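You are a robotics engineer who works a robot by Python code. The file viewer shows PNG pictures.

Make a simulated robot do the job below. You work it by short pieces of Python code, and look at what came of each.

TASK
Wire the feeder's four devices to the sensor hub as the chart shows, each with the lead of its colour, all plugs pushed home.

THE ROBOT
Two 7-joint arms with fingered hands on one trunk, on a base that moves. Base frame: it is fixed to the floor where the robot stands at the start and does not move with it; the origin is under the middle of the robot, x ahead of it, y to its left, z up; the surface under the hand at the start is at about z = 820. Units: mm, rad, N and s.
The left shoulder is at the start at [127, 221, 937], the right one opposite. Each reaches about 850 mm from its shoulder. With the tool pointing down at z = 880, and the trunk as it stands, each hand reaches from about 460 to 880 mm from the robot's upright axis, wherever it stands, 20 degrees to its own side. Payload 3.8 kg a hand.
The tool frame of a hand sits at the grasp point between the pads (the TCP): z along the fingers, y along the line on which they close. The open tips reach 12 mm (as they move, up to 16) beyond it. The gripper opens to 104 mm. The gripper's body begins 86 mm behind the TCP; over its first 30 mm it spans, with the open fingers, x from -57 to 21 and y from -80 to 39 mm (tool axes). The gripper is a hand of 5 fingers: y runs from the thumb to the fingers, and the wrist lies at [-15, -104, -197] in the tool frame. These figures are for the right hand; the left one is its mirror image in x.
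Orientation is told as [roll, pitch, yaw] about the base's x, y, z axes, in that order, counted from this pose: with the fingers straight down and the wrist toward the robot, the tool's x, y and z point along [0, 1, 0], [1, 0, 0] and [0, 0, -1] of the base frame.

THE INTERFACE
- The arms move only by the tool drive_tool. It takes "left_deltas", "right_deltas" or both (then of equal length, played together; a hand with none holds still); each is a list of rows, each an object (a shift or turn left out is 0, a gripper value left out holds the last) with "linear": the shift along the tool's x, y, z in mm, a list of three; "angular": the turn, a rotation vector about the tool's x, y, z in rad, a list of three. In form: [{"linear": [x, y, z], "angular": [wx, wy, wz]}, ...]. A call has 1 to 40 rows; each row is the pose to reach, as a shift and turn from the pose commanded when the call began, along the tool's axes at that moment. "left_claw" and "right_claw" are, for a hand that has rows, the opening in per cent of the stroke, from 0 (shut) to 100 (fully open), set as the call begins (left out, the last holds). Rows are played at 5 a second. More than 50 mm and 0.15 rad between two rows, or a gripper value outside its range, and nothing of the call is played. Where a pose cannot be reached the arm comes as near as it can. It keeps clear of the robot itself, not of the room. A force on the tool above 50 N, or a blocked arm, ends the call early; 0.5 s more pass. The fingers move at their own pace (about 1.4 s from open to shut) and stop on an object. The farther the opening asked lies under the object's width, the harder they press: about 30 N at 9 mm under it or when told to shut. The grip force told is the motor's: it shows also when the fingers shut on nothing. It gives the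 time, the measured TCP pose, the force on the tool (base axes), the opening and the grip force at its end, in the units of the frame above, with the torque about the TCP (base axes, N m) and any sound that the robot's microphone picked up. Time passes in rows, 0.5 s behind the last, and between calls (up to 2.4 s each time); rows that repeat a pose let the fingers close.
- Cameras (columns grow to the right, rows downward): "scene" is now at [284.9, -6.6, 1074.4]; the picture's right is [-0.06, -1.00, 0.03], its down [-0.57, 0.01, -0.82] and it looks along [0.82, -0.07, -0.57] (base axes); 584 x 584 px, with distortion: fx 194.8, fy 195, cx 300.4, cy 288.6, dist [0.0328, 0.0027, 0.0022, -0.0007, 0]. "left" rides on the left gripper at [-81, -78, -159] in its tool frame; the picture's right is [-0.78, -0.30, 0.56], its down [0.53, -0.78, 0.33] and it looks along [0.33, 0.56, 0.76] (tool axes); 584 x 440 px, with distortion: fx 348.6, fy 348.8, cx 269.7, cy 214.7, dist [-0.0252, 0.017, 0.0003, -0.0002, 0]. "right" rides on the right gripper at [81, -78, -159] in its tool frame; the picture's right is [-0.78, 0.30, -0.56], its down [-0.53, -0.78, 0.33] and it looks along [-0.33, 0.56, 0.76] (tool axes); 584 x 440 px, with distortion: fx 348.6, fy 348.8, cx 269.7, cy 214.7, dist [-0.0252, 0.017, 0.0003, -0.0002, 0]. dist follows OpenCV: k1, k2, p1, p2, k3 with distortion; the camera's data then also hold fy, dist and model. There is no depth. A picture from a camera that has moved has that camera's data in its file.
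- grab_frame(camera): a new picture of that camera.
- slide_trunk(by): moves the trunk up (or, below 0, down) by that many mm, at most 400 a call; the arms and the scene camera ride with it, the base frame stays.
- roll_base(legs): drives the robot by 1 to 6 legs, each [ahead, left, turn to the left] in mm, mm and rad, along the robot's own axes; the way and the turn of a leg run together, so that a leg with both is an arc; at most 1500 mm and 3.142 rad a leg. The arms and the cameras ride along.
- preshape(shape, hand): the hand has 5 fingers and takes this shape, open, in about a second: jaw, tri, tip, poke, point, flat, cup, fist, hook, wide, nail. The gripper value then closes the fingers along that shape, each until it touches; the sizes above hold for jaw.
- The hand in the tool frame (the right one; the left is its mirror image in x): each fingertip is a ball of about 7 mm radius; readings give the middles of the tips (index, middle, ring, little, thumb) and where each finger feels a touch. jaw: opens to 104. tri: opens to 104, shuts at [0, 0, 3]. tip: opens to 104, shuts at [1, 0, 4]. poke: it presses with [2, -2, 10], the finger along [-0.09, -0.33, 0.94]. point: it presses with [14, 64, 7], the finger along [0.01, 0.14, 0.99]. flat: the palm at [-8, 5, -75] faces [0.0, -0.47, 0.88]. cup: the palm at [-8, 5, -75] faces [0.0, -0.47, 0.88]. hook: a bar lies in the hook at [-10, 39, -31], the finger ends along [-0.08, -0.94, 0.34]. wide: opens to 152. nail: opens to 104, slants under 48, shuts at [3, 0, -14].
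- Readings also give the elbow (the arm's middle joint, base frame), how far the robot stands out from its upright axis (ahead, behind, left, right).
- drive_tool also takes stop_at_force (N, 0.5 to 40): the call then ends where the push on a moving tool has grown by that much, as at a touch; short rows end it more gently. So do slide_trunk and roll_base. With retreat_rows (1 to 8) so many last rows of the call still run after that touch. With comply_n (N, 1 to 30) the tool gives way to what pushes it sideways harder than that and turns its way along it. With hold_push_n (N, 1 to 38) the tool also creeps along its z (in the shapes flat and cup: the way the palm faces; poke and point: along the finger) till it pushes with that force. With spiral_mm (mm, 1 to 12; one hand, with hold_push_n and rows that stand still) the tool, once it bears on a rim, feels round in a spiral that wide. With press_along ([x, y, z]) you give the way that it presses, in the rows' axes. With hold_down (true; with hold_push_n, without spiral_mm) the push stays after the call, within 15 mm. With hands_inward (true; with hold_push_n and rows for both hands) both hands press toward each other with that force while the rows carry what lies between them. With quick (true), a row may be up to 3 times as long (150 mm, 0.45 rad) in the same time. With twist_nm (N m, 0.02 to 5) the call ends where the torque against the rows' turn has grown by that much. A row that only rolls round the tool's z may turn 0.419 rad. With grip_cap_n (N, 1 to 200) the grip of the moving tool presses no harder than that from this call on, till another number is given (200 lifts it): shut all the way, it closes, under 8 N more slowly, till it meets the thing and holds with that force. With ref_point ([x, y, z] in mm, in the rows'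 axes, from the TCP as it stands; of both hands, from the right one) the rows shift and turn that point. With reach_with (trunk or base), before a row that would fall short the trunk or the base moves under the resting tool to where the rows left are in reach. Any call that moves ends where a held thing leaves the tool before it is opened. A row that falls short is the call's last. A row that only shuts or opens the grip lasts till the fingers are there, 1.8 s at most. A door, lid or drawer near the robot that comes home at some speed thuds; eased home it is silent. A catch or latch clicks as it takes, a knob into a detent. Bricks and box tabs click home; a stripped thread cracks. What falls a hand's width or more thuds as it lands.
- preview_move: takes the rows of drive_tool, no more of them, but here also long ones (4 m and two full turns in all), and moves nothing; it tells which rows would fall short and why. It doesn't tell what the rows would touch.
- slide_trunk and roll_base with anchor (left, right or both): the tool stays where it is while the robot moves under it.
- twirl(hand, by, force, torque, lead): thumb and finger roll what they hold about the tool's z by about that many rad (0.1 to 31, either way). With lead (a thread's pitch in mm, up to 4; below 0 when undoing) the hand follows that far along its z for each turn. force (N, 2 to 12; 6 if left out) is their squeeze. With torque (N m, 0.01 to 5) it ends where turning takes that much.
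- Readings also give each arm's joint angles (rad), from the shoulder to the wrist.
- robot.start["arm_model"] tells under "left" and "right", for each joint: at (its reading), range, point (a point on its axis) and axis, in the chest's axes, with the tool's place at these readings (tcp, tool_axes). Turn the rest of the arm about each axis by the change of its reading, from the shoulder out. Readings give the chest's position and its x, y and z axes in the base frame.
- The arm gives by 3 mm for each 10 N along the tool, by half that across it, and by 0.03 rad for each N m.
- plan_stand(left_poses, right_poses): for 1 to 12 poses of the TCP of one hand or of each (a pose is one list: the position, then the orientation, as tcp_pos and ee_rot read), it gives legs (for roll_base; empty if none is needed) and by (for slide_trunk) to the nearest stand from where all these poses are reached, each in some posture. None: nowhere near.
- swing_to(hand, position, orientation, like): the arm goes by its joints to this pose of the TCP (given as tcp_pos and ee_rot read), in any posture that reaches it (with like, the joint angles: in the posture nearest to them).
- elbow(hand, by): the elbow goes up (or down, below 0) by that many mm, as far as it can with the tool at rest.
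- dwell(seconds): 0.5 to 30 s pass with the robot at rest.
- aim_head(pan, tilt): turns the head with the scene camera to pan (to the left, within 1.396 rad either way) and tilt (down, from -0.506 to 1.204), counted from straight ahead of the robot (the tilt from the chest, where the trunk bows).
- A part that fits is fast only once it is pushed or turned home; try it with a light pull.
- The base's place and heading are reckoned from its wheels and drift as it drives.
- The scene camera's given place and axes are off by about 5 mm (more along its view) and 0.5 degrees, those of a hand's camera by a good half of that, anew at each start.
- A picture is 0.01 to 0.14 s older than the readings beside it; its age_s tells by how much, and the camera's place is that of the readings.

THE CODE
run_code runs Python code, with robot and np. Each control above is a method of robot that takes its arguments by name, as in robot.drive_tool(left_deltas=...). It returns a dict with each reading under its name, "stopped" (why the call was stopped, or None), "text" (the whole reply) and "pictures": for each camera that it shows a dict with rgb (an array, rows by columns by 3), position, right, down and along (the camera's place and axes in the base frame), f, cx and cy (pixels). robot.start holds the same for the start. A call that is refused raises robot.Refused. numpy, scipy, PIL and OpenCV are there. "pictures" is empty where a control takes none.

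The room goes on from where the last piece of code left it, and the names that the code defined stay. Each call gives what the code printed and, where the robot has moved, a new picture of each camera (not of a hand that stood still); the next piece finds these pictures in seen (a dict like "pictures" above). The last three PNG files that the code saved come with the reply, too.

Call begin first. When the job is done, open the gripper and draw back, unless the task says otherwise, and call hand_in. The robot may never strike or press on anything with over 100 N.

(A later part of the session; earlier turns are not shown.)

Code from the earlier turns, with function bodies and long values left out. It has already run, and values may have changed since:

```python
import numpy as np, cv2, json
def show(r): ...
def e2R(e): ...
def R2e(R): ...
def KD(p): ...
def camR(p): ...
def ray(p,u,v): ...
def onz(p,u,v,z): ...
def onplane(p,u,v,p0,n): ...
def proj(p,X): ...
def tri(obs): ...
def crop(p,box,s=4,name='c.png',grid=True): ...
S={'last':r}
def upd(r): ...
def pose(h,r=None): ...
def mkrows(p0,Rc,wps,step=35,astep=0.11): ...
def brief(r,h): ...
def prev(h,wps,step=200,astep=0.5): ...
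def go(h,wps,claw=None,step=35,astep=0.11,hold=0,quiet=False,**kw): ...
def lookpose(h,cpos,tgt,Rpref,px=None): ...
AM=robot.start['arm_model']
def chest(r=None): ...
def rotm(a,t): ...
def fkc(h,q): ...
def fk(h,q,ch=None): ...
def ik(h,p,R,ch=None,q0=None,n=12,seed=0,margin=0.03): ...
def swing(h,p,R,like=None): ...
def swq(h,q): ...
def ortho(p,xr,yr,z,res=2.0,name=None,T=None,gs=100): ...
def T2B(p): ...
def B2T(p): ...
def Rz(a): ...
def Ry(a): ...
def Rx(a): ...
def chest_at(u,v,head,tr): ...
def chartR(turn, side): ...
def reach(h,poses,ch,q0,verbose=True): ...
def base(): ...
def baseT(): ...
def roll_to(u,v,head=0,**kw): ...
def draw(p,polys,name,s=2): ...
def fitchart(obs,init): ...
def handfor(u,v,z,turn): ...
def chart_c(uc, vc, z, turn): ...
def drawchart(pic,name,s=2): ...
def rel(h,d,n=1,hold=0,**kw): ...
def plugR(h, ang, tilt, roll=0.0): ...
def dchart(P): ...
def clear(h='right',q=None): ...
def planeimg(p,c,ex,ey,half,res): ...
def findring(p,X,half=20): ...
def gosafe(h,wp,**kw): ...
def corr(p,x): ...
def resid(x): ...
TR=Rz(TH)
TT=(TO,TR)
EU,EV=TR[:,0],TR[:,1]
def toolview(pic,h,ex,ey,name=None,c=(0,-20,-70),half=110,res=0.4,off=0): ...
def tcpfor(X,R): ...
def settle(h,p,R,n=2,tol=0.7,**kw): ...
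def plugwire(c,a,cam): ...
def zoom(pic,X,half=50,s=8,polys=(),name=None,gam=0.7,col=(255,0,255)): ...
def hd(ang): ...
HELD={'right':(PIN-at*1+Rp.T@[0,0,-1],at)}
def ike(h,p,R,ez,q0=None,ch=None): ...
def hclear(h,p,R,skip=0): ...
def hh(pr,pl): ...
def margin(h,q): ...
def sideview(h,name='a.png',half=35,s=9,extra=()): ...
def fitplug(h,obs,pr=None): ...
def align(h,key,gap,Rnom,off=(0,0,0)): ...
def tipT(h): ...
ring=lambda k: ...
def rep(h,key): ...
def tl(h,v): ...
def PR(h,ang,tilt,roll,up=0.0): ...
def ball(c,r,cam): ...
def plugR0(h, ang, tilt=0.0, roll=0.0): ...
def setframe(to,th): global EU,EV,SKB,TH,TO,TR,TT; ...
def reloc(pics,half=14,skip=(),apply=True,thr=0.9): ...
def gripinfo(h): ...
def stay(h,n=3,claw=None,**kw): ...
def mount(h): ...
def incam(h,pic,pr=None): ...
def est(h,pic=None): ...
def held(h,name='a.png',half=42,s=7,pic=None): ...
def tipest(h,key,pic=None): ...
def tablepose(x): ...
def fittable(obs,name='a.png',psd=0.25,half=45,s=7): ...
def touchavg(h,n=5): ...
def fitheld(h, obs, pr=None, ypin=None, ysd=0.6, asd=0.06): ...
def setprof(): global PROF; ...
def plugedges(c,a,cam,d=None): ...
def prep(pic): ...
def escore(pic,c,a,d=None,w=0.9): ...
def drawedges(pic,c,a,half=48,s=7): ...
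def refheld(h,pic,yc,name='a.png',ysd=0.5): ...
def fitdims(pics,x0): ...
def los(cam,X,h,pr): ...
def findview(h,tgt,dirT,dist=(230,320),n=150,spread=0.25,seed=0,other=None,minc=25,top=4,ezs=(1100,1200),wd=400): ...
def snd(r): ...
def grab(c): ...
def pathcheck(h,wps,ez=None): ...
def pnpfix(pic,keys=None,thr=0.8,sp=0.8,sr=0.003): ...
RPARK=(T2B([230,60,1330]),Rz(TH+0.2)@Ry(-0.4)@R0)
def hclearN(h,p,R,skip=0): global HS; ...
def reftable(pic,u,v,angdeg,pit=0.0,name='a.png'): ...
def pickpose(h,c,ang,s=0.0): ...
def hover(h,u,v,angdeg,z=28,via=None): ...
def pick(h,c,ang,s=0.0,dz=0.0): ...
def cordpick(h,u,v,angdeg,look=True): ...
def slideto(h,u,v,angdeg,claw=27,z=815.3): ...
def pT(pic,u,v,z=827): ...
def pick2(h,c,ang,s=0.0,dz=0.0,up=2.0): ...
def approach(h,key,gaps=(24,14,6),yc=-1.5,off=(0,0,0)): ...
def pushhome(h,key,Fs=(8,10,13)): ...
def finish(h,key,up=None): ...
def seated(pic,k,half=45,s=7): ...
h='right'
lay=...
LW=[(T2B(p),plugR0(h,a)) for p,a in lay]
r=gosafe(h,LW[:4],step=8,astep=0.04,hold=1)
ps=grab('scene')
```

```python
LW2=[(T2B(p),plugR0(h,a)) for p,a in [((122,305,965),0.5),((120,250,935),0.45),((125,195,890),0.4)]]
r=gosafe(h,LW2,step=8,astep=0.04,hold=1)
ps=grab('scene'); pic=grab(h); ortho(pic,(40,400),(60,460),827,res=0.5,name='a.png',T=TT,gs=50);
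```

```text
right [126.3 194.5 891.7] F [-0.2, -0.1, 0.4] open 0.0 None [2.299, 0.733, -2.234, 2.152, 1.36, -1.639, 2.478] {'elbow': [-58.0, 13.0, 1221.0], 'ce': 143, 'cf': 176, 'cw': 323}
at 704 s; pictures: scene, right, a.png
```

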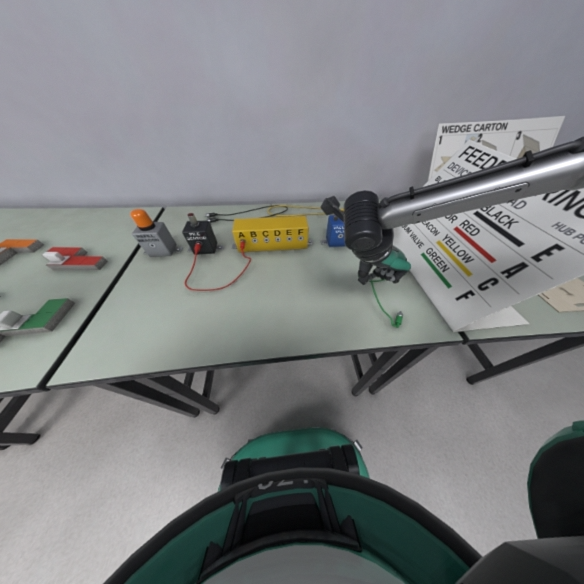

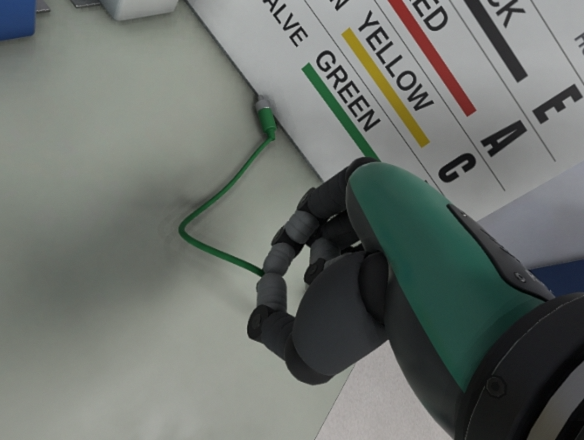

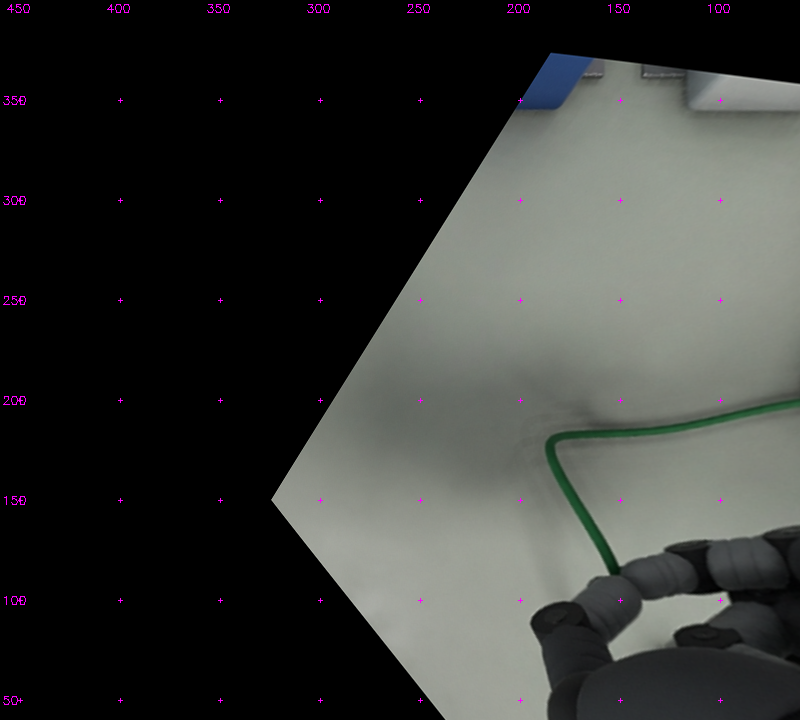

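```python
crop(ps,(320,220,460,360),6,'b.png')
LW2=[(T2B(p),plugR0(h,a)) for p,a in [((150,230,865),0.4),((185,380,850),0.4)]]
r=gosafe(h,LW2,step=6,astep=0.04,hold=3)
ps=grab('scene'); pic=grab(h); crop(ps,(220,200,420,380),5,'a.png')
```

```text
right [184.3 379.8 850.3] F [-0.2, -0.6, 0.1] open 0.0 None [2.005, 0.089, -2.068, 1.534, 1.492, -1.656, 2.545] {'elbow': [22.0, 190.0, 1180.0], 'ce': 259, 'cf': 292, 'cw': 465}
at 712 s; pictures: scene, right, b.png, a.png
```

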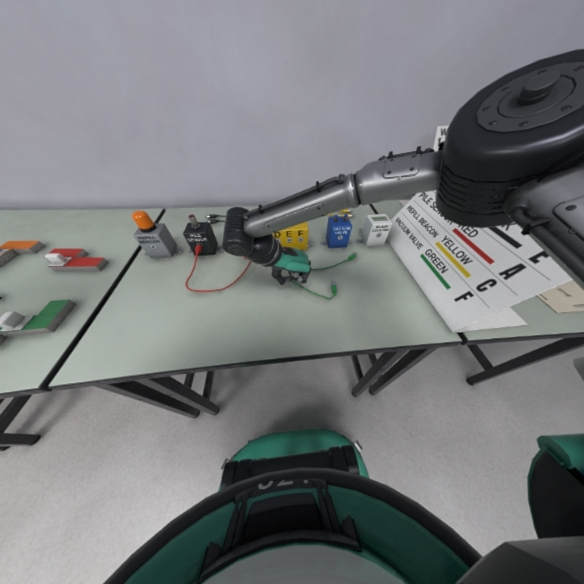

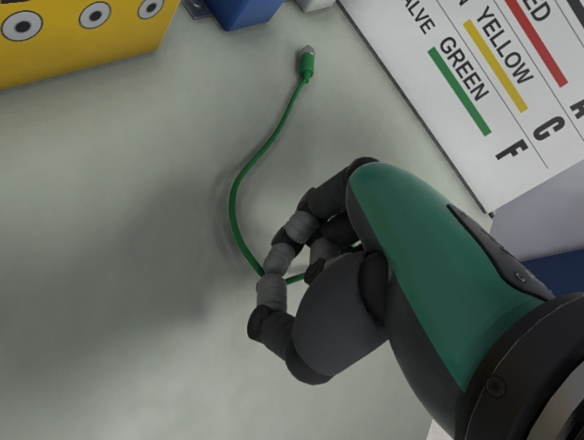

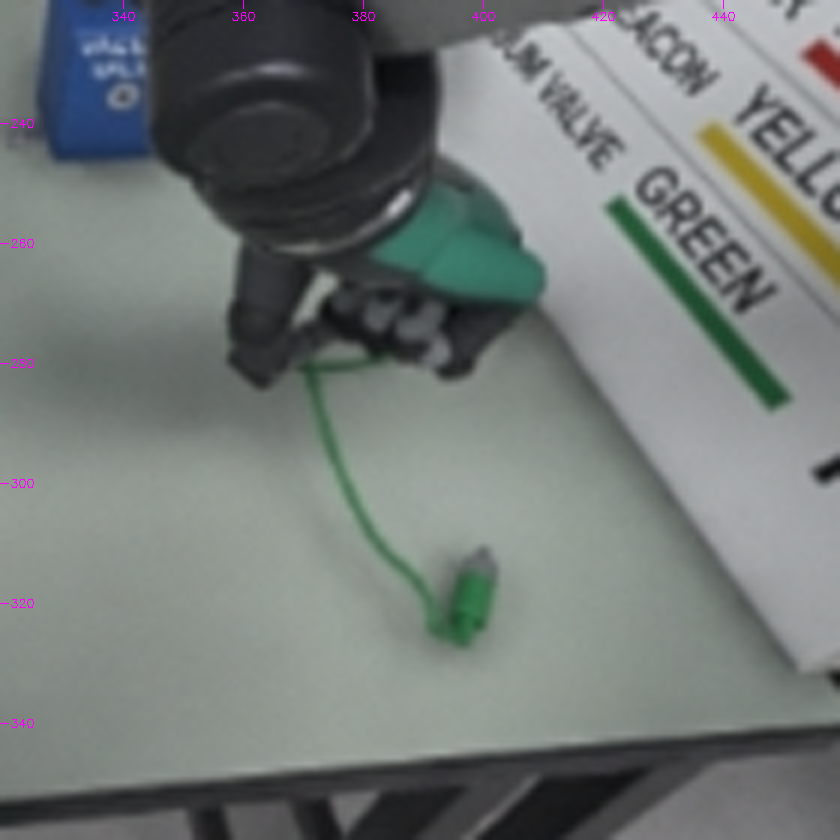

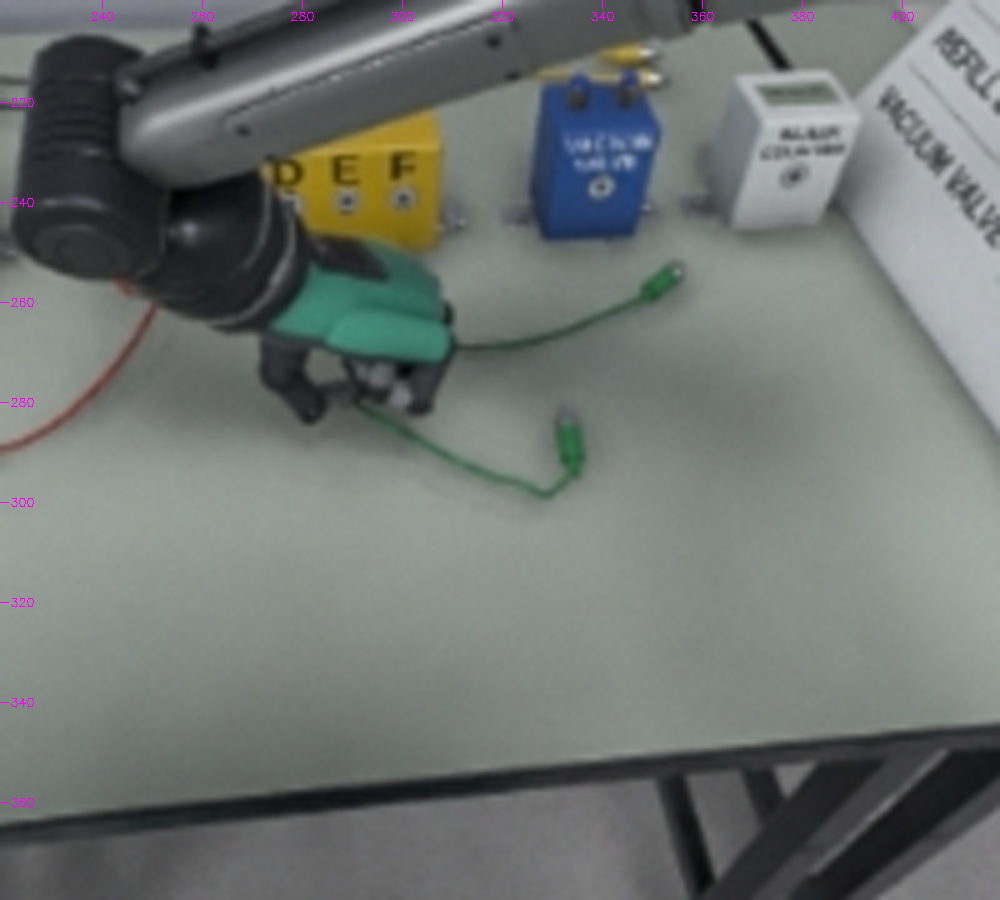

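```python
r=gosafe(h,[(T2B([170,400,835]),plugR0(h,0.4)),(T2B([165,410,817]),plugR0(h,0.4))],step=5,hold=2,stop_at_force=3)
r=stay(h,8,claw=24); gripinfo(h)
r=rel(h,[0,0,60],6,1); gripinfo(h)
upd(robot.dwell(seconds=4))
r=gosafe(h,[(T2B([150,300,1000]),plugR0(h,1.0))],step=25,hold=1)
pic=grab(h); reloc([pic],skip=('A','pile'),thr=0.85); ortho(pic,(40,400),(60,520),827,res=0.5,name='a.png',T=TT,gs=50);
```

```text
right [166.5 409.7 817.6] F [0.0, -0.5, -0.5] open 0.0 None [1.929, 0.005, -2.07, 1.501, 1.473, -1.648, 2.623] {'elbow': [25.0, 215.0, 1158.0], 'ce': 270, 'cf': 303, 'cw': 478}
tcp [166.5 409.7 817.8] grip 0.0 open 25.0 F [-0.2 -0.1  0.1] | idx [2.2, 20.2, -13.4] None | thb [2.9, -19.7, -14.8] None | other [] None
tcp [165.4 410.4 878.1] grip 0.0 open 25.0 F [ 0.8 -0.6 -0.4] | idx [2.2, 20.2, -13.4] None | thb [2.9, -19.7, -14.8] None | other [] None
right [150.9 299.9 997.8] F [0.5, 0.6, -0.3] open 25.0 None [2.354, 0.644, -1.941, 2.108, 1.384, -1.58, 1.944] {'elbow': [-55.0, 38.0, 1253.0], 'ce': 180, 'cf': 213, 'cw': 426}
reloc ['F', 'E', 'D', 'vac', 'cnt'] [ 1.1 -0.6] 0.0001 rms 0.22
at 727 s; pictures: scene, right, a.png
```

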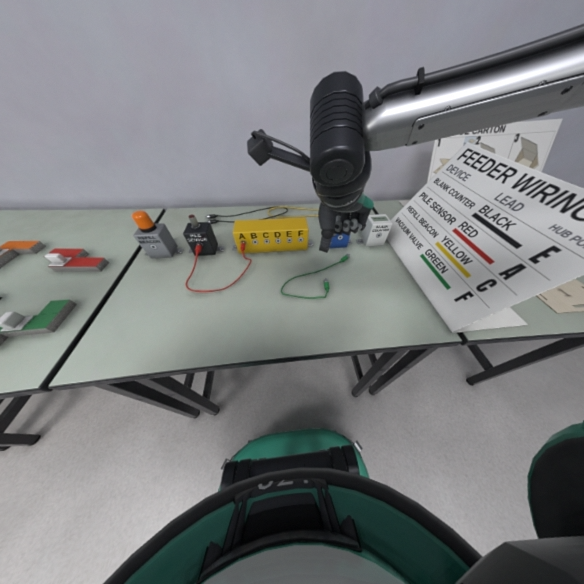

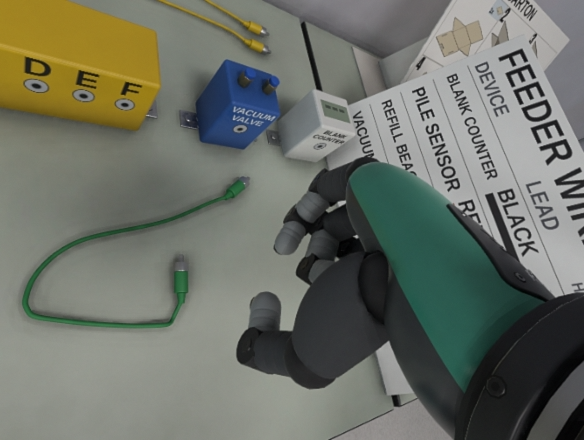

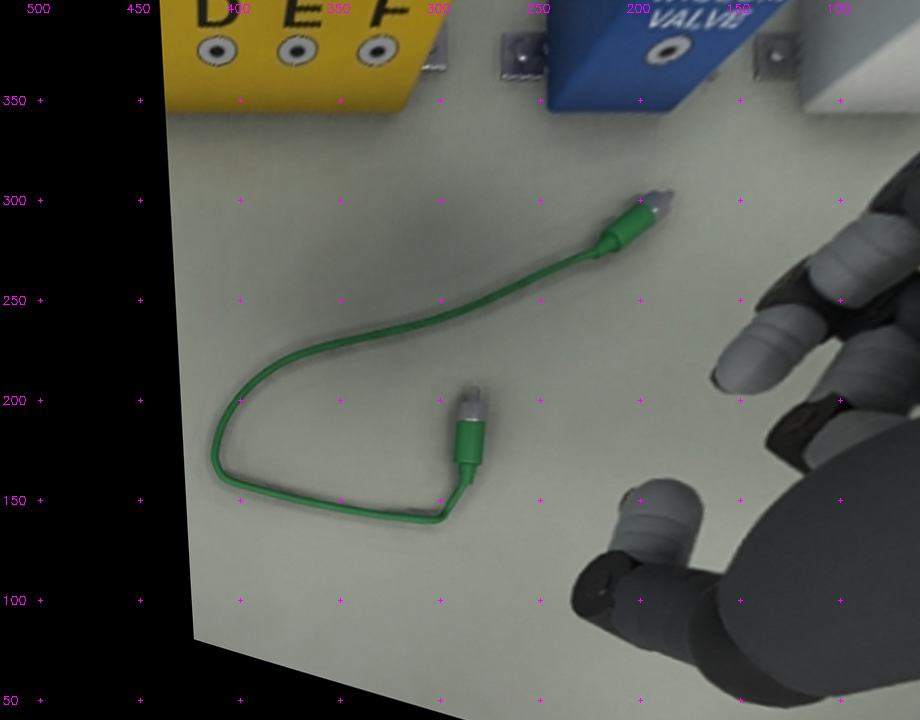

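```python
HELD['left']=(np.array([-5.3,-1.5,-11.6]),np.array([-0.998,-0.06,-0.005])); HELD['right']=(np.array([5.3,-1.5,-11.6]),np.array([0.998,-0.06,-0.005]))
pk=pickpose('left',T2B([286,206,827]),np.radians(-52),-2.5); print(hclearN('left',*pk,2))
def chk(h,poses,bases,tr=150,ez=1150,q0=None):
    for bu,bv in bases:
        ch=chest_at(bu,bv,0,tr); q=np.array(S['last'][h+'_joint angles'] if q0 is None else q0); print(h,'base',bu,bv)
        for p,R in poses:
            q,e=ike(h,p,R,ez,q0=q,ch=ch); pts=fk(h,q,ch)[2]; el=pts[3]; print('   ',B2T(p),round(e,3),q.round(2).tolist(),round(margin(h,q),2),B2T(el),'ce',round(dchart(el)-75))
chk('left',[pk,align('left','F',40,plugR0('left',0)),align('left','F',-10,plugR0('left',0))],[(-270,280),(-290,230)],q0=[1.85,-0.21,-2.12,1.06,1.46,-1.56,2.32])
chk('right',[pickpose('right',T2B([180,285,827]),np.radians(-4),-2.5),align('right','vac',40,plugR0('right',0)),align('right','vac',-10,plugR0('right',0))],[(-270,280),(-320,413),(-320,340)],ez=1220)
```

```text
{'table': (0, 2), 'vac': (17, 3), 'vacf': (45, 4)}
left base -270 280
    [282.9 209.9 813.2] 0.0 [1.91, -0.15, -2.12, 1.24, 1.33, -1.39, 2.13] 0.25 [  73.8  431.6 1150. ] ce 455
    [273.  341.7 851.4] 0.0 [1.9, 0.06, -2.02, 1.18, 1.61, -1.81, 2.68] 0.2 [  82.   490.8 1150. ] ce 507
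    [323.  341.7 851.4] 0.0 [1.92, -0.14, -2.26, 0.82, 1.8, -1.7, 2.45] 0.26 [  75.3  438.2 1150. ] ce 461
left base -290 230
    [282.9 209.9 813.2] 0.0 [1.9, 0.0, -2.1, 1.33, 1.25, -1.37, 2.09] 0.4 [  61.   425.8 1150. ] ce 450
    [273.  341.7 851.4] 0.0 [1.9, 0.17, -2.03, 1.21, 1.55, -1.79, 2.6] 0.22 [  61.2  474.5 1150. ] ce 492
    [323.  341.7 851.4] 0.0 [1.92, -0.03, -2.25, 0.84, 1.74, -1.67, 2.39] 0.31 [  60.4  419.  1150. ] ce 444
right base -270 280
    [175.  285.3 813.2] 0.0 [2.21, -0.32, -2.44, 1.39, 2.22, -1.43, 2.88] 0.08 [  43.2  168.9 1220. ] ce 260
    [273.  209.7 851.5] 0.0 [2.19, -0.17, -2.54, 1.21, 2.15, -1.48, 2.58] 0.03 [  58.1  124.4 1220. ] ce 222
    [323.  209.7 851.5] 0.002 [2.04, -0.22, -2.56, 0.86, 2.11, -1.57, 2.41] 0.01 [  67.   138.8 1175.8] ce 212
right base -320 413
    [175.  285.3 813.2] 0.0 [2.18, 0.08, -2.46, 1.56, 1.9, -1.42, 2.8] 0.11 [  16.   186.5 1220. ] ce 276
    [273.  209.7 851.5] 0.0 [2.15, 0.13, -2.56, 1.21, 1.92, -1.44, 2.41] 0.01 [  18.1  170.5 1211.8] ce 258
    [323.  209.7 851.5] 0.002 [2.0, 0.03, -2.56, 0.83, 1.94, -1.49, 2.22] 0.01 [  29.8  199.6 1167.1] ce 261
right base -320 340
    [175.  285.3 813.2] 0.0 [2.2, -0.2, -2.53, 1.37, 2.16, -1.39, 2.75] 0.03 [   5.4  194.7 1220. ] ce 283
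    [273.  209.7 851.5] 0.001 [2.11, -0.06, -2.56, 1.06, 2.04, -1.49, 2.43] 0.01 [  20.7  153.1 1199.1] ce 236
    [323.  209.7 851.5] 0.005 [1.9, -0.16, -2.56, 0.59, 2.01, -1.59, 2.21] 0.01 [  26.3  181.7 1138.5] ce 232
at 727 s; pictures: none, as the robot has not moved
```

```python
def parkR():
    b=baseT(); wp=[(T2B([b[0]+520,b[1]-248,1330]),RPARK[1])]
    p=B2T(pose('right')[0])
    if p[2]<1050: wp=[(T2B([p[0],max(p[1],220),1100]),plugR0('right',1.1))]+wp
    pathcheck('right',wp); return gosafe('right',wp,step=35)
parkR()
r=roll_to(-272,275); print(clear())
h='left'
wps=[(T2B([170,450,1050]),plugR0(h,-1.2)),(T2B([200,290,930]),plugR0(h,-1.1))]
pathcheck(h,wps); r=gosafe(h,wps,step=30,claw=24,hold=2)
pic=grab(h); reloc([pic],skip=('A','pile'),thr=0.85); ortho(pic,(120,400),(130,450),827,res=0.4,name='a.png',T=TT,gs=50);
```

```text
{'ik': np.float64(-0.0)} [2.63, 1.03, -1.6, 1.64, 1.64, -1.32, 0.48]
right [ 195.8  165.2 1328.4] F [0.1, -0.2, 0.3] open 25.0 None [2.635, 1.037, -1.585, 1.648, 1.632, -1.332, 0.489] {'elbow': [-157.0, -44.0, 1253.0], 'ce': 183, 'cf': 216, 'cw': 415}
base [-268.9  281.2   -0. ] -0.001 None [562.0, 341.0, 580.0, 523.0]
{'elbow': [-101.0, -178.0, 1252.0], 'ce': 132, 'cf': 165, 'cw': 356}
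{'ik': np.float64(-0.251)} [-1.14, 2.56, 1.37, 2.12, 1.11, -1.45, 2.01]
left [200.6 291.5 928. ] F [-0.6, -0.1, 0.3] open 24.4 None [2.063, 0.354, -1.824, 1.962, 1.218, -1.637, 2.066] [  60.7  574.7 1193.5]
reloc ['F', 'E', 'D', 'C', 'vac'] [ 0.8 -0.1] -0.0031 rms 0.09
at 737 s; pictures: scene, right, left, a.png
```

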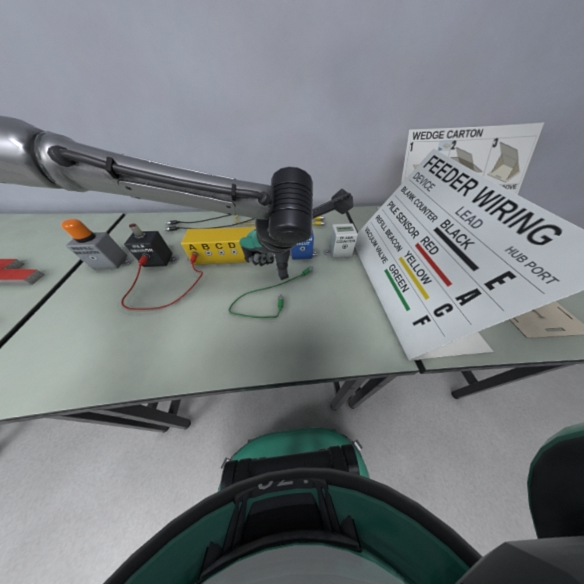

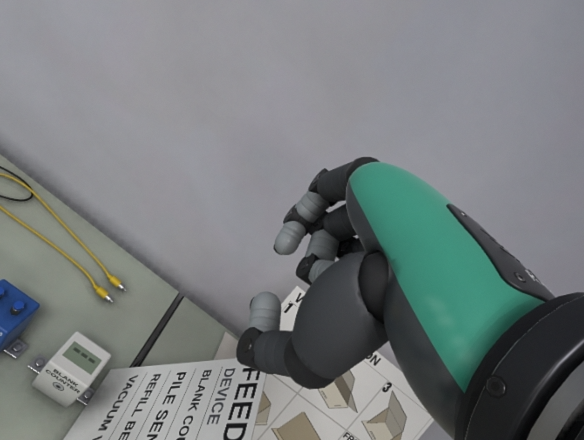

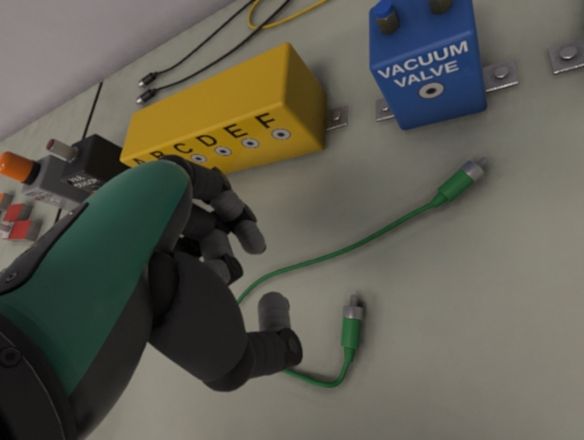

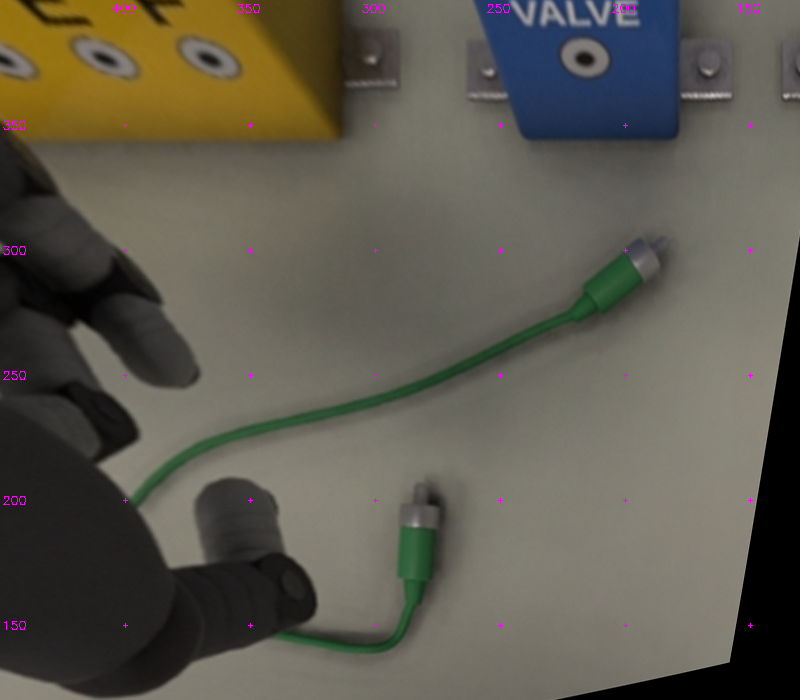

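```python
c,an=reftable(pic,286.5,205,-51,name=None)
cT=B2T(c); r=hover(h,cT[0],cT[1],np.degrees(an),z=28)
pic=grab(h); c,an=reftable(pic,cT[0],cT[1],np.degrees(an))
p,R,d=est(h,pic); print('in tool',R.T@(c-p),R.T@hd(an),d)
```

```text
plug [286.1 205.6 827. ] heading -49.9 score 483
{'table': (0, 2), 'vac': (16, 3), 'vacf': (44, 4)}
left [285.  206.2 843.2] F [0.3, -0.7, -0.7] open 24.4 None [1.702, -0.072, -1.756, 1.213, 1.009, -1.663, 2.011] [  76.3  449.8 1103. ]
plug [285.7 204.2 827. ] heading -50.8 score 493
in tool [-2.5 -0.2 15.6] [-1. -0. -0.] [-1.4 -0.1 -1. ]
at 740 s; pictures: scene, left, a.png
```

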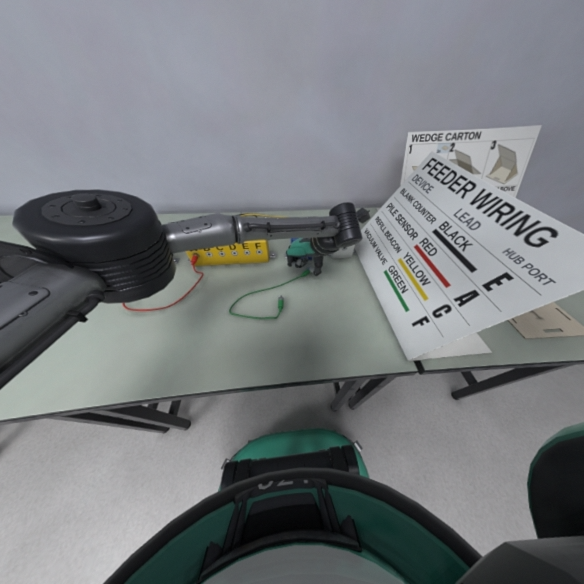

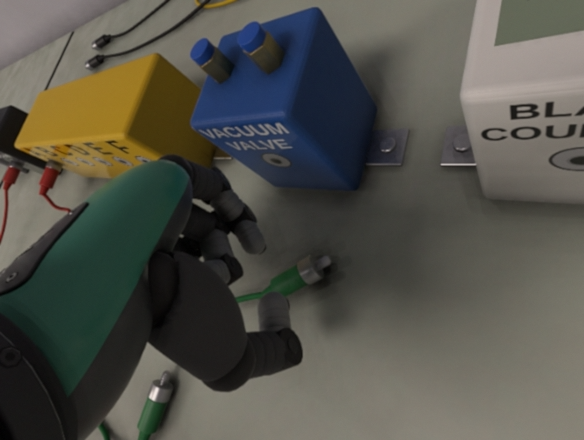

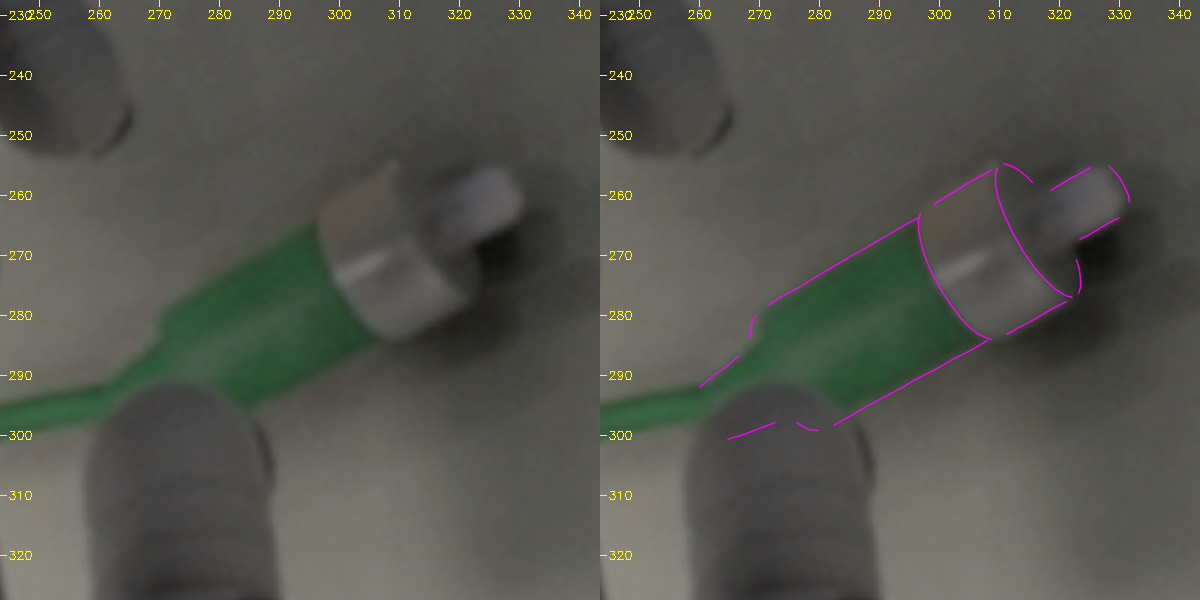

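```python
def pick3(h,c,ang,dz=1.0,x=5.0):
    sg=-1 if h=='left' else 1
    R=plugR0(h,ang); p=c-R@np.array([sg*x,-1.2,-13]); p[2]=813.2
    go(h,[(p+[0,0,6],R)],step=5,astep=0.05,quiet=True,hold=1,stop_at_force=3); gripinfo(h)
    go(h,[(p+[0,0,-4],R)],step=2.0,stop_at_force=2.0,quiet=True); gripinfo(h)
    pic=grab(h); cT=B2T(c); c2,a2=reftable(pic,cT[0],cT[1],np.degrees(ang),name=None); pe,Re,_=est(h,pic); ct=Re.T@(c2-pe); print('in tool',ct)
    d=Re@np.array([ct[0]-sg*x,ct[1]+1.2,0]); d[2]=dz
    if np.linalg.norm(d[:2])>6: print('odd fit'); d[:2]=0
    rel(h,d,1,1)
    stay(h,10,claw=0,grip_cap_n=5); gripinfo(h)
    rel(h,[0,0,6],2,1); T=touchavg(h,4)
    HELD[h]=(np.array([sg*5.5,-1.5,-12.5]),np.array([sg*0.998,-0.05,-0.02]))
    pic=grab(h); refheld(h,pic,-1.5,ysd=0.3); return T
T=pick3(h,c,an)
```

```text
tcp [283.6 207.7 819.1] grip 0.1 open 24.4 F [ 0.3 -0.6  0.5] | idx [-3.4, 20.4, -14.6] None | thb [-2.6, -19.5, -15.3] None | other [] None
tcp [283.2 208.6 813.9] grip 0.2 open 24.4 F [-0.2  0.3  0.6] | idx [-2.8, 19.1, -14.5] [-6.4, 15.1, -7.2] | thb [-2.6, -19.5, -15.3] None | other [] stopped in row 5 (left hand): the force on the tool changed by as much
plug [285.9 203.7 827. ] heading -51.7 score 516
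in tool [ -5.7  -0.4 -13.7]
tcp [283.7 208.4 814. ] grip 5.2 open 8.1 F [0.1 0.1 0.3] | idx [-3.7, 10.4, -13.2] [-3.2, 5.4, -12.6] | thb [-2.9, -14.1, -14.8] [-3.5, -8.2, -13.9] | other [] None
touch idx [ -2.9   6.2 -13.3] thb [ -3.2  -7.5 -14.3] mean z -13.8 tips [-3.7, 10.4, -13.2] [-2.9, -14.1, -14.8] grip 5.1 open 8.1
held [-4.91, -1.53, -11.73] [-0.999, -0.042, -0.012] tip [-34.88, -2.79, -12.1] score 485
at 750 s; pictures: scene, left, a.png
```

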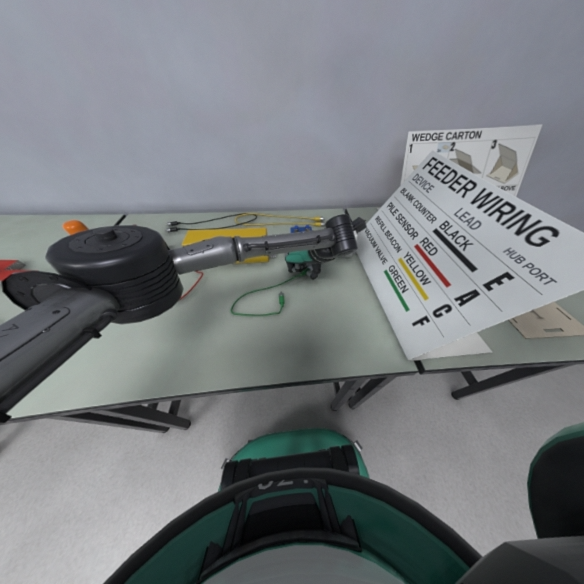

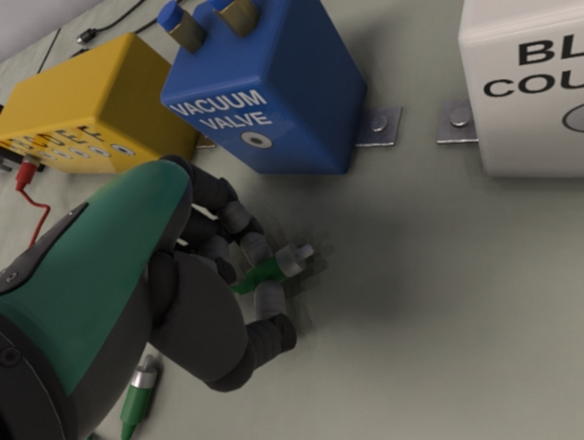

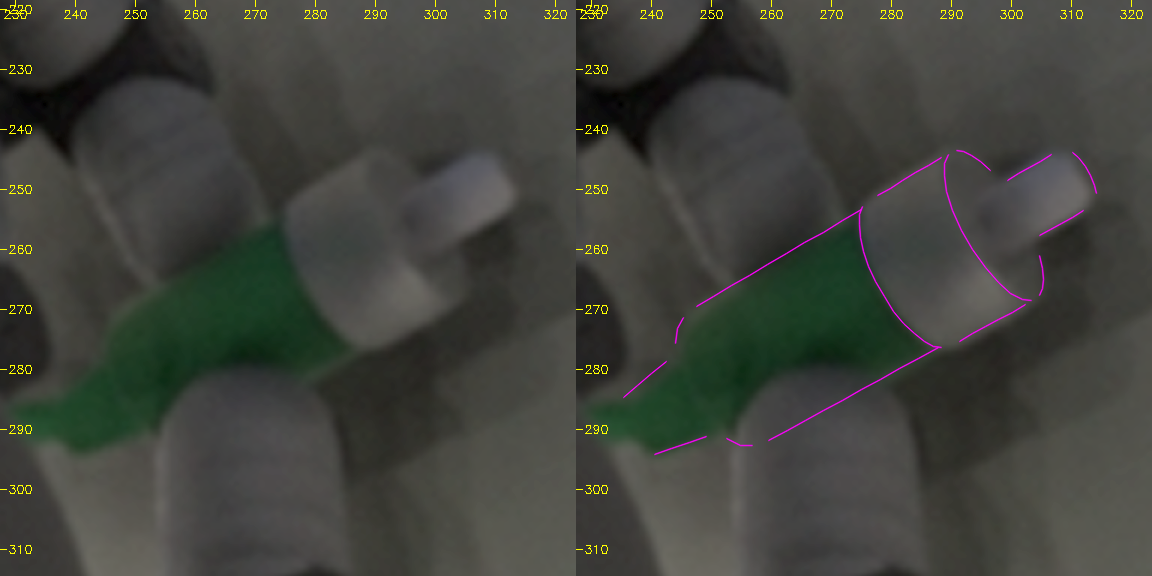

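```python
def firm(h):
    stay(h,5,claw=0,grip_cap_n=10); touchavg(h,2)
    stay(h,5,claw=0,grip_cap_n=15); return touchavg(h,3)
T=firm(h)
wps=[(T2B([262,215,848]),plugR0(h,-0.85)),(T2B([225,300,858]),plugR0(h,-0.7))]
pathcheck(h,wps); r=gosafe(h,wps,step=12,astep=0.05,hold=2)
pA=grab(h)
r=gosafe(h,[(T2B([228,335,855]),plugR0(h,-0.35))],step=12,astep=0.05,hold=2)
pB=grab(h); reloc([pA,pB],skip=('A','pile'),thr=0.85)
key='F'; p1,R1=align(h,key,40,plugR0(h,0)); r=gosafe(h,[(p1,R1)],step=12,astep=0.05,hold=2); gripinfo(h)
pic=grab(h); refheld(h,pic,-1.5,ysd=0.3); tipest(h,key,pic)
```

```text
touch idx [ -4.    5.2 -12.7] thb [ -3.   -8.1 -14.2] mean z -13.4 tips [-4.6, 9.9, -13.8] [-2.9, -14.1, -14.8] grip 10.5 open 7.3
touch idx [ -3.    5.2 -12. ] thb [ -2.8  -7.7 -14. ] mean z -13.02 tips [-3.1, 8.8, -12.9] [-2.8, -12.8, -15.0] grip 15.0 open 6.2
{'table': 15, 'vac': 46, 'vacf': 66, 'ik': np.float64(-0.0), 'hub': 76} [1.56, 0.27, -1.56, 1.71, 0.88, -1.97, 2.2]
left [225.4 300.7 859. ] F [1.8, 0.1, -0.2] open 6.1 None [1.71, 0.269, -1.714, 1.714, 1.037, -1.859, 2.276] [  77.5  549.5 1105. ]
left [227.8 335.  853.1] F [0.3, 0.0, -0.5] open 6.2 None [1.868, 0.232, -1.902, 1.611, 1.337, -1.813, 2.566] [  75.7  543.2 1147.5]
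reloc ['F', 'E', 'D', 'vac', 'F'] [-1.7 -0.5] -0.004 rms 0.83
left [272.1 341.7 851.6] F [0.5, -0.1, -0.2] open 6.2 None [1.784, 0.101, -1.852, 1.189, 1.433, -1.911, 2.653] [  80.7  501.3 1120.8]
tcp [272.1 341.7 851.6] grip 15.2 open 6.2 F [ 0.6  0.1 -0.3] | idx [-3.1, 8.8, -12.9] [-2.9, 5.4, -12.2] | thb [-2.8, -12.8, -15.0] [-2.6, -7.7, -13.9] | other [] None
held [-4.86, -1.52, -10.06] [-0.999, -0.032, -0.022] tip [-34.84, -2.48, -10.73] score 581
tip-sock [-41.8  -0.2  -1.8] axis [1.0, 0.013, 0.008] cam-tcp [-1.2 -0.7 -1.3]
at 762 s; pictures: scene, left, a.png
```

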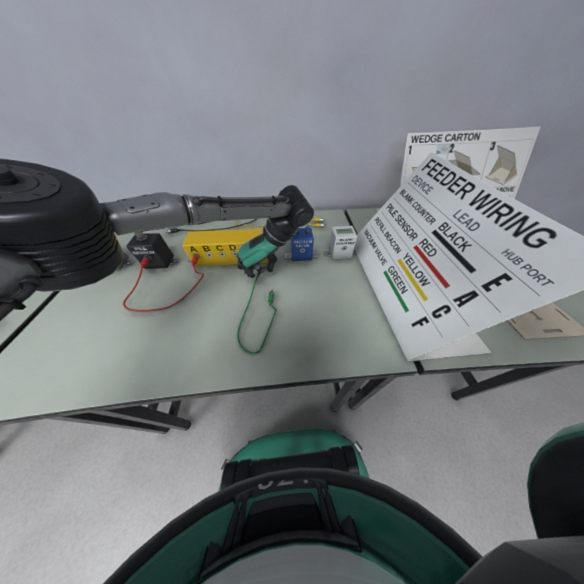

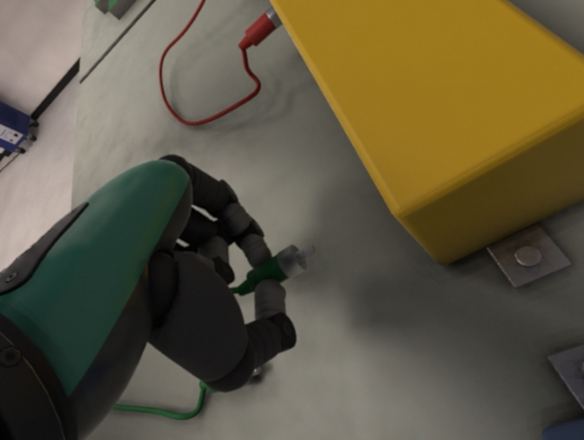

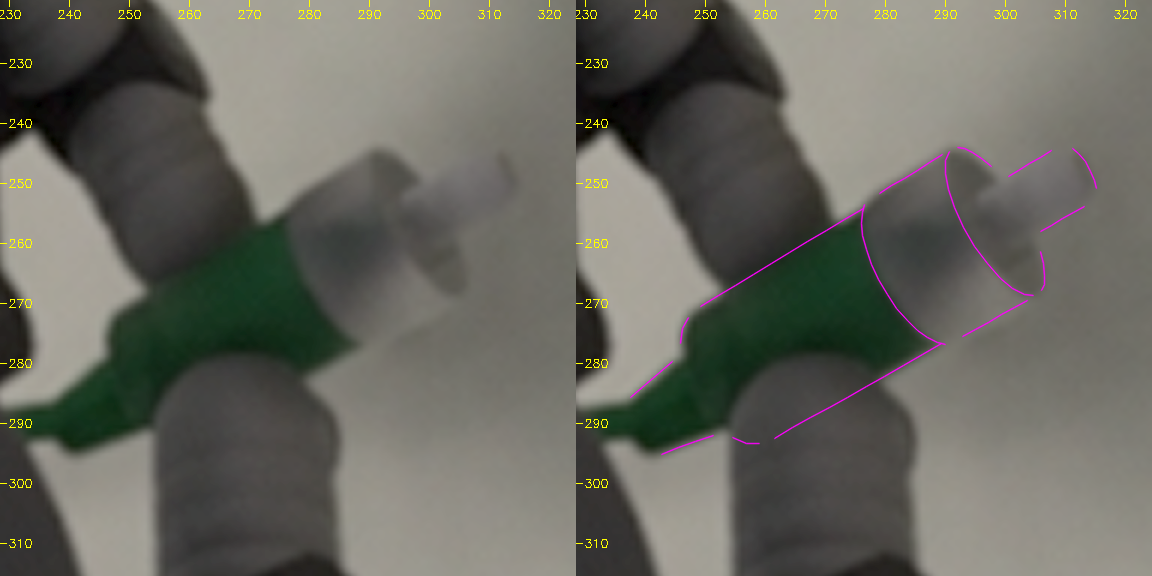

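```python
e,pic=approach(h,key)
def touchin(h,key,e):
    r=rel(h,TR@np.array([12,-e[1],-e[2]]),10,0,stop_at_force=2.5); gripinfo(h); print(snd(r)); tipest(h,key)
    r=stay(h,8,hold_push_n=5,press_along=tl(h,EU)); gripinfo(h); print(snd(r)); pic=grab(h); e=tipest(h,key,pic); held(h,pic=pic); return e
e=touchin(h,key,e)
```

```text
tip-sock [-41.7  -0.1  -1.6] axis [1.0, 0.012, 0.009] cam-tcp [-1.  -0.6 -1.1]
tip-sock [-22.8  -0.3   0.1] axis [1.0, 0.011, 0.009] cam-tcp [-1.8 -1.  -0.4]
tip-sock [-14.6   0.5   1.1] axis [1.0, 0.011, 0.009] cam-tcp [-2.1 -0.8  0.8]
tip-sock [-6.1 -0.2 -0.8] axis [1.0, 0.011, 0.008] cam-tcp [-1.5 -0.9 -0.2]
filtered [-6.  -0.1 -0.3]
tcp [308.  341.8 852. ] grip 14.9 open 6.1 F [ 0.2  0.4 -0.1] | idx [-3.7, 9.5, -12.9] [-2.0, 3.5, -10.9] | thb [-3.8, -13.6, -15.5] [-3.1, -8.8, -14.8] | other [] None
tcp [318.1 341.1 853.1] grip 14.7 open 6.1 F [-1.8 -0.3  0.4] | idx [-2.8, 9.2, -13.3] [-1.3, 4.4, -12.0] | thb [-3.8, -13.6, -15.5] [-2.3, -9.4, -14.7] | other [] stopped in row 10 (left hand): the force on the tool changed by as muc
["stopped in row 10 (left hand): the force on the tool changed by as much as was asked; the commanded pose now lies on the row's line, as far along as the tool got"]
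tip-sock [ 4.3 -0.3  0.5] axis [1.0, 0.012, 0.011] cam-tcp [-0.9  0.4  0.1]
tcp [320.9 341.5 853.8] grip 15.4 open 6.1 F [-3.   0.4 -0. ] | idx [-3.1, 9.2, -13.1] [-2.4, 5.1, -12.8] | thb [-2.1, -12.8, -14.7] [-2.1, -9.0, -14.0] | other [] None
[]
tip-sock [6.4 0.7 1.1] axis [1.0, 0.012, 0.01] cam-tcp [-2.5  1.4 -0.1]
at 771 s; pictures: scene, left, a.png
```

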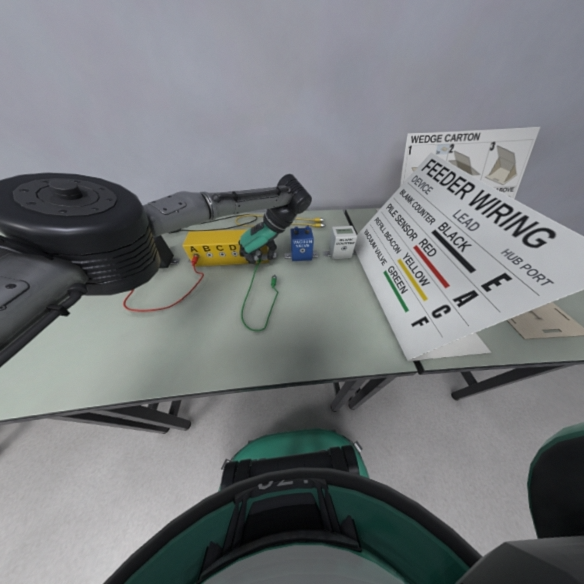

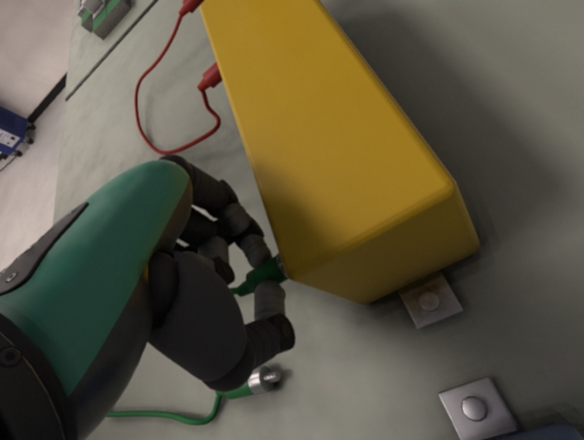

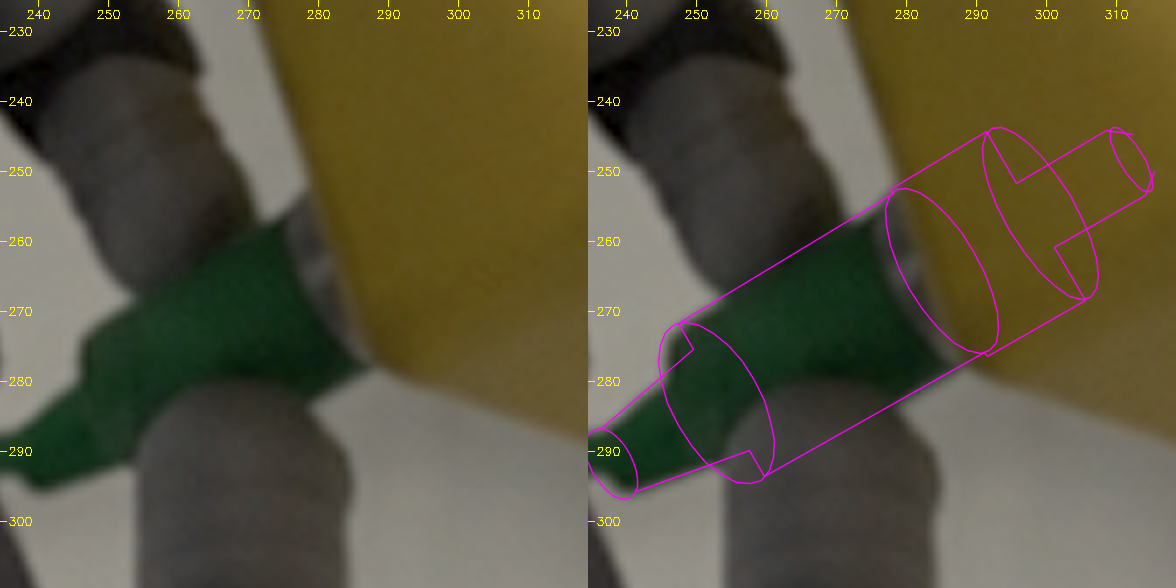

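```python
ok=pushhome(h,key); print(ok); held(h);
```

```text
tcp [322.3 341.  854.1] grip 15.1 open 6.2 F [-5.8  0.9  0.1] | idx [-3.5, 9.0, -12.3] [-3.6, 5.2, -12.4] | thb [-2.1, -12.8, -14.7] [-2.5, -8.7, -14.1] | other [] None
8 []
tip-sock [ 8.8 -0.6  1.1] axis [1.0, 0.012, 0.01] cam-tcp [-0.3 -0.1 -0.7]
tcp [322.4 342.5 852.5] grip 14.7 open 6.2 F [-8.4  1.3  0.3] | idx [-3.5, 9.0, -12.3] [-4.0, 5.0, -11.9] | thb [-0.5, -12.7, -15.1] [-3.1, -7.6, -14.2] | other [] None
10 []
tip-sock [8.7 1.  0.1] axis [1.0, 0.012, 0.009] cam-tcp [-0.9  0.   0.6]
tcp [325.8 342.  854.1] grip 14.7 open 6.2 F [-10.5   1.    0.3] | idx [-3.5, 9.0, -12.3] [-3.3, 5.2, -11.2] | thb [-1.7, -13.9, -14.9] [-2.1, -8.2, -13.4] | other [] None
13 ['heard: snap']
tip-sock [12.3  0.9  1. ] axis [1.0, 0.01, 0.011] cam-tcp [-0.3  1.  -1. ]
True
at 778 s; pictures: scene, left, a.png
```

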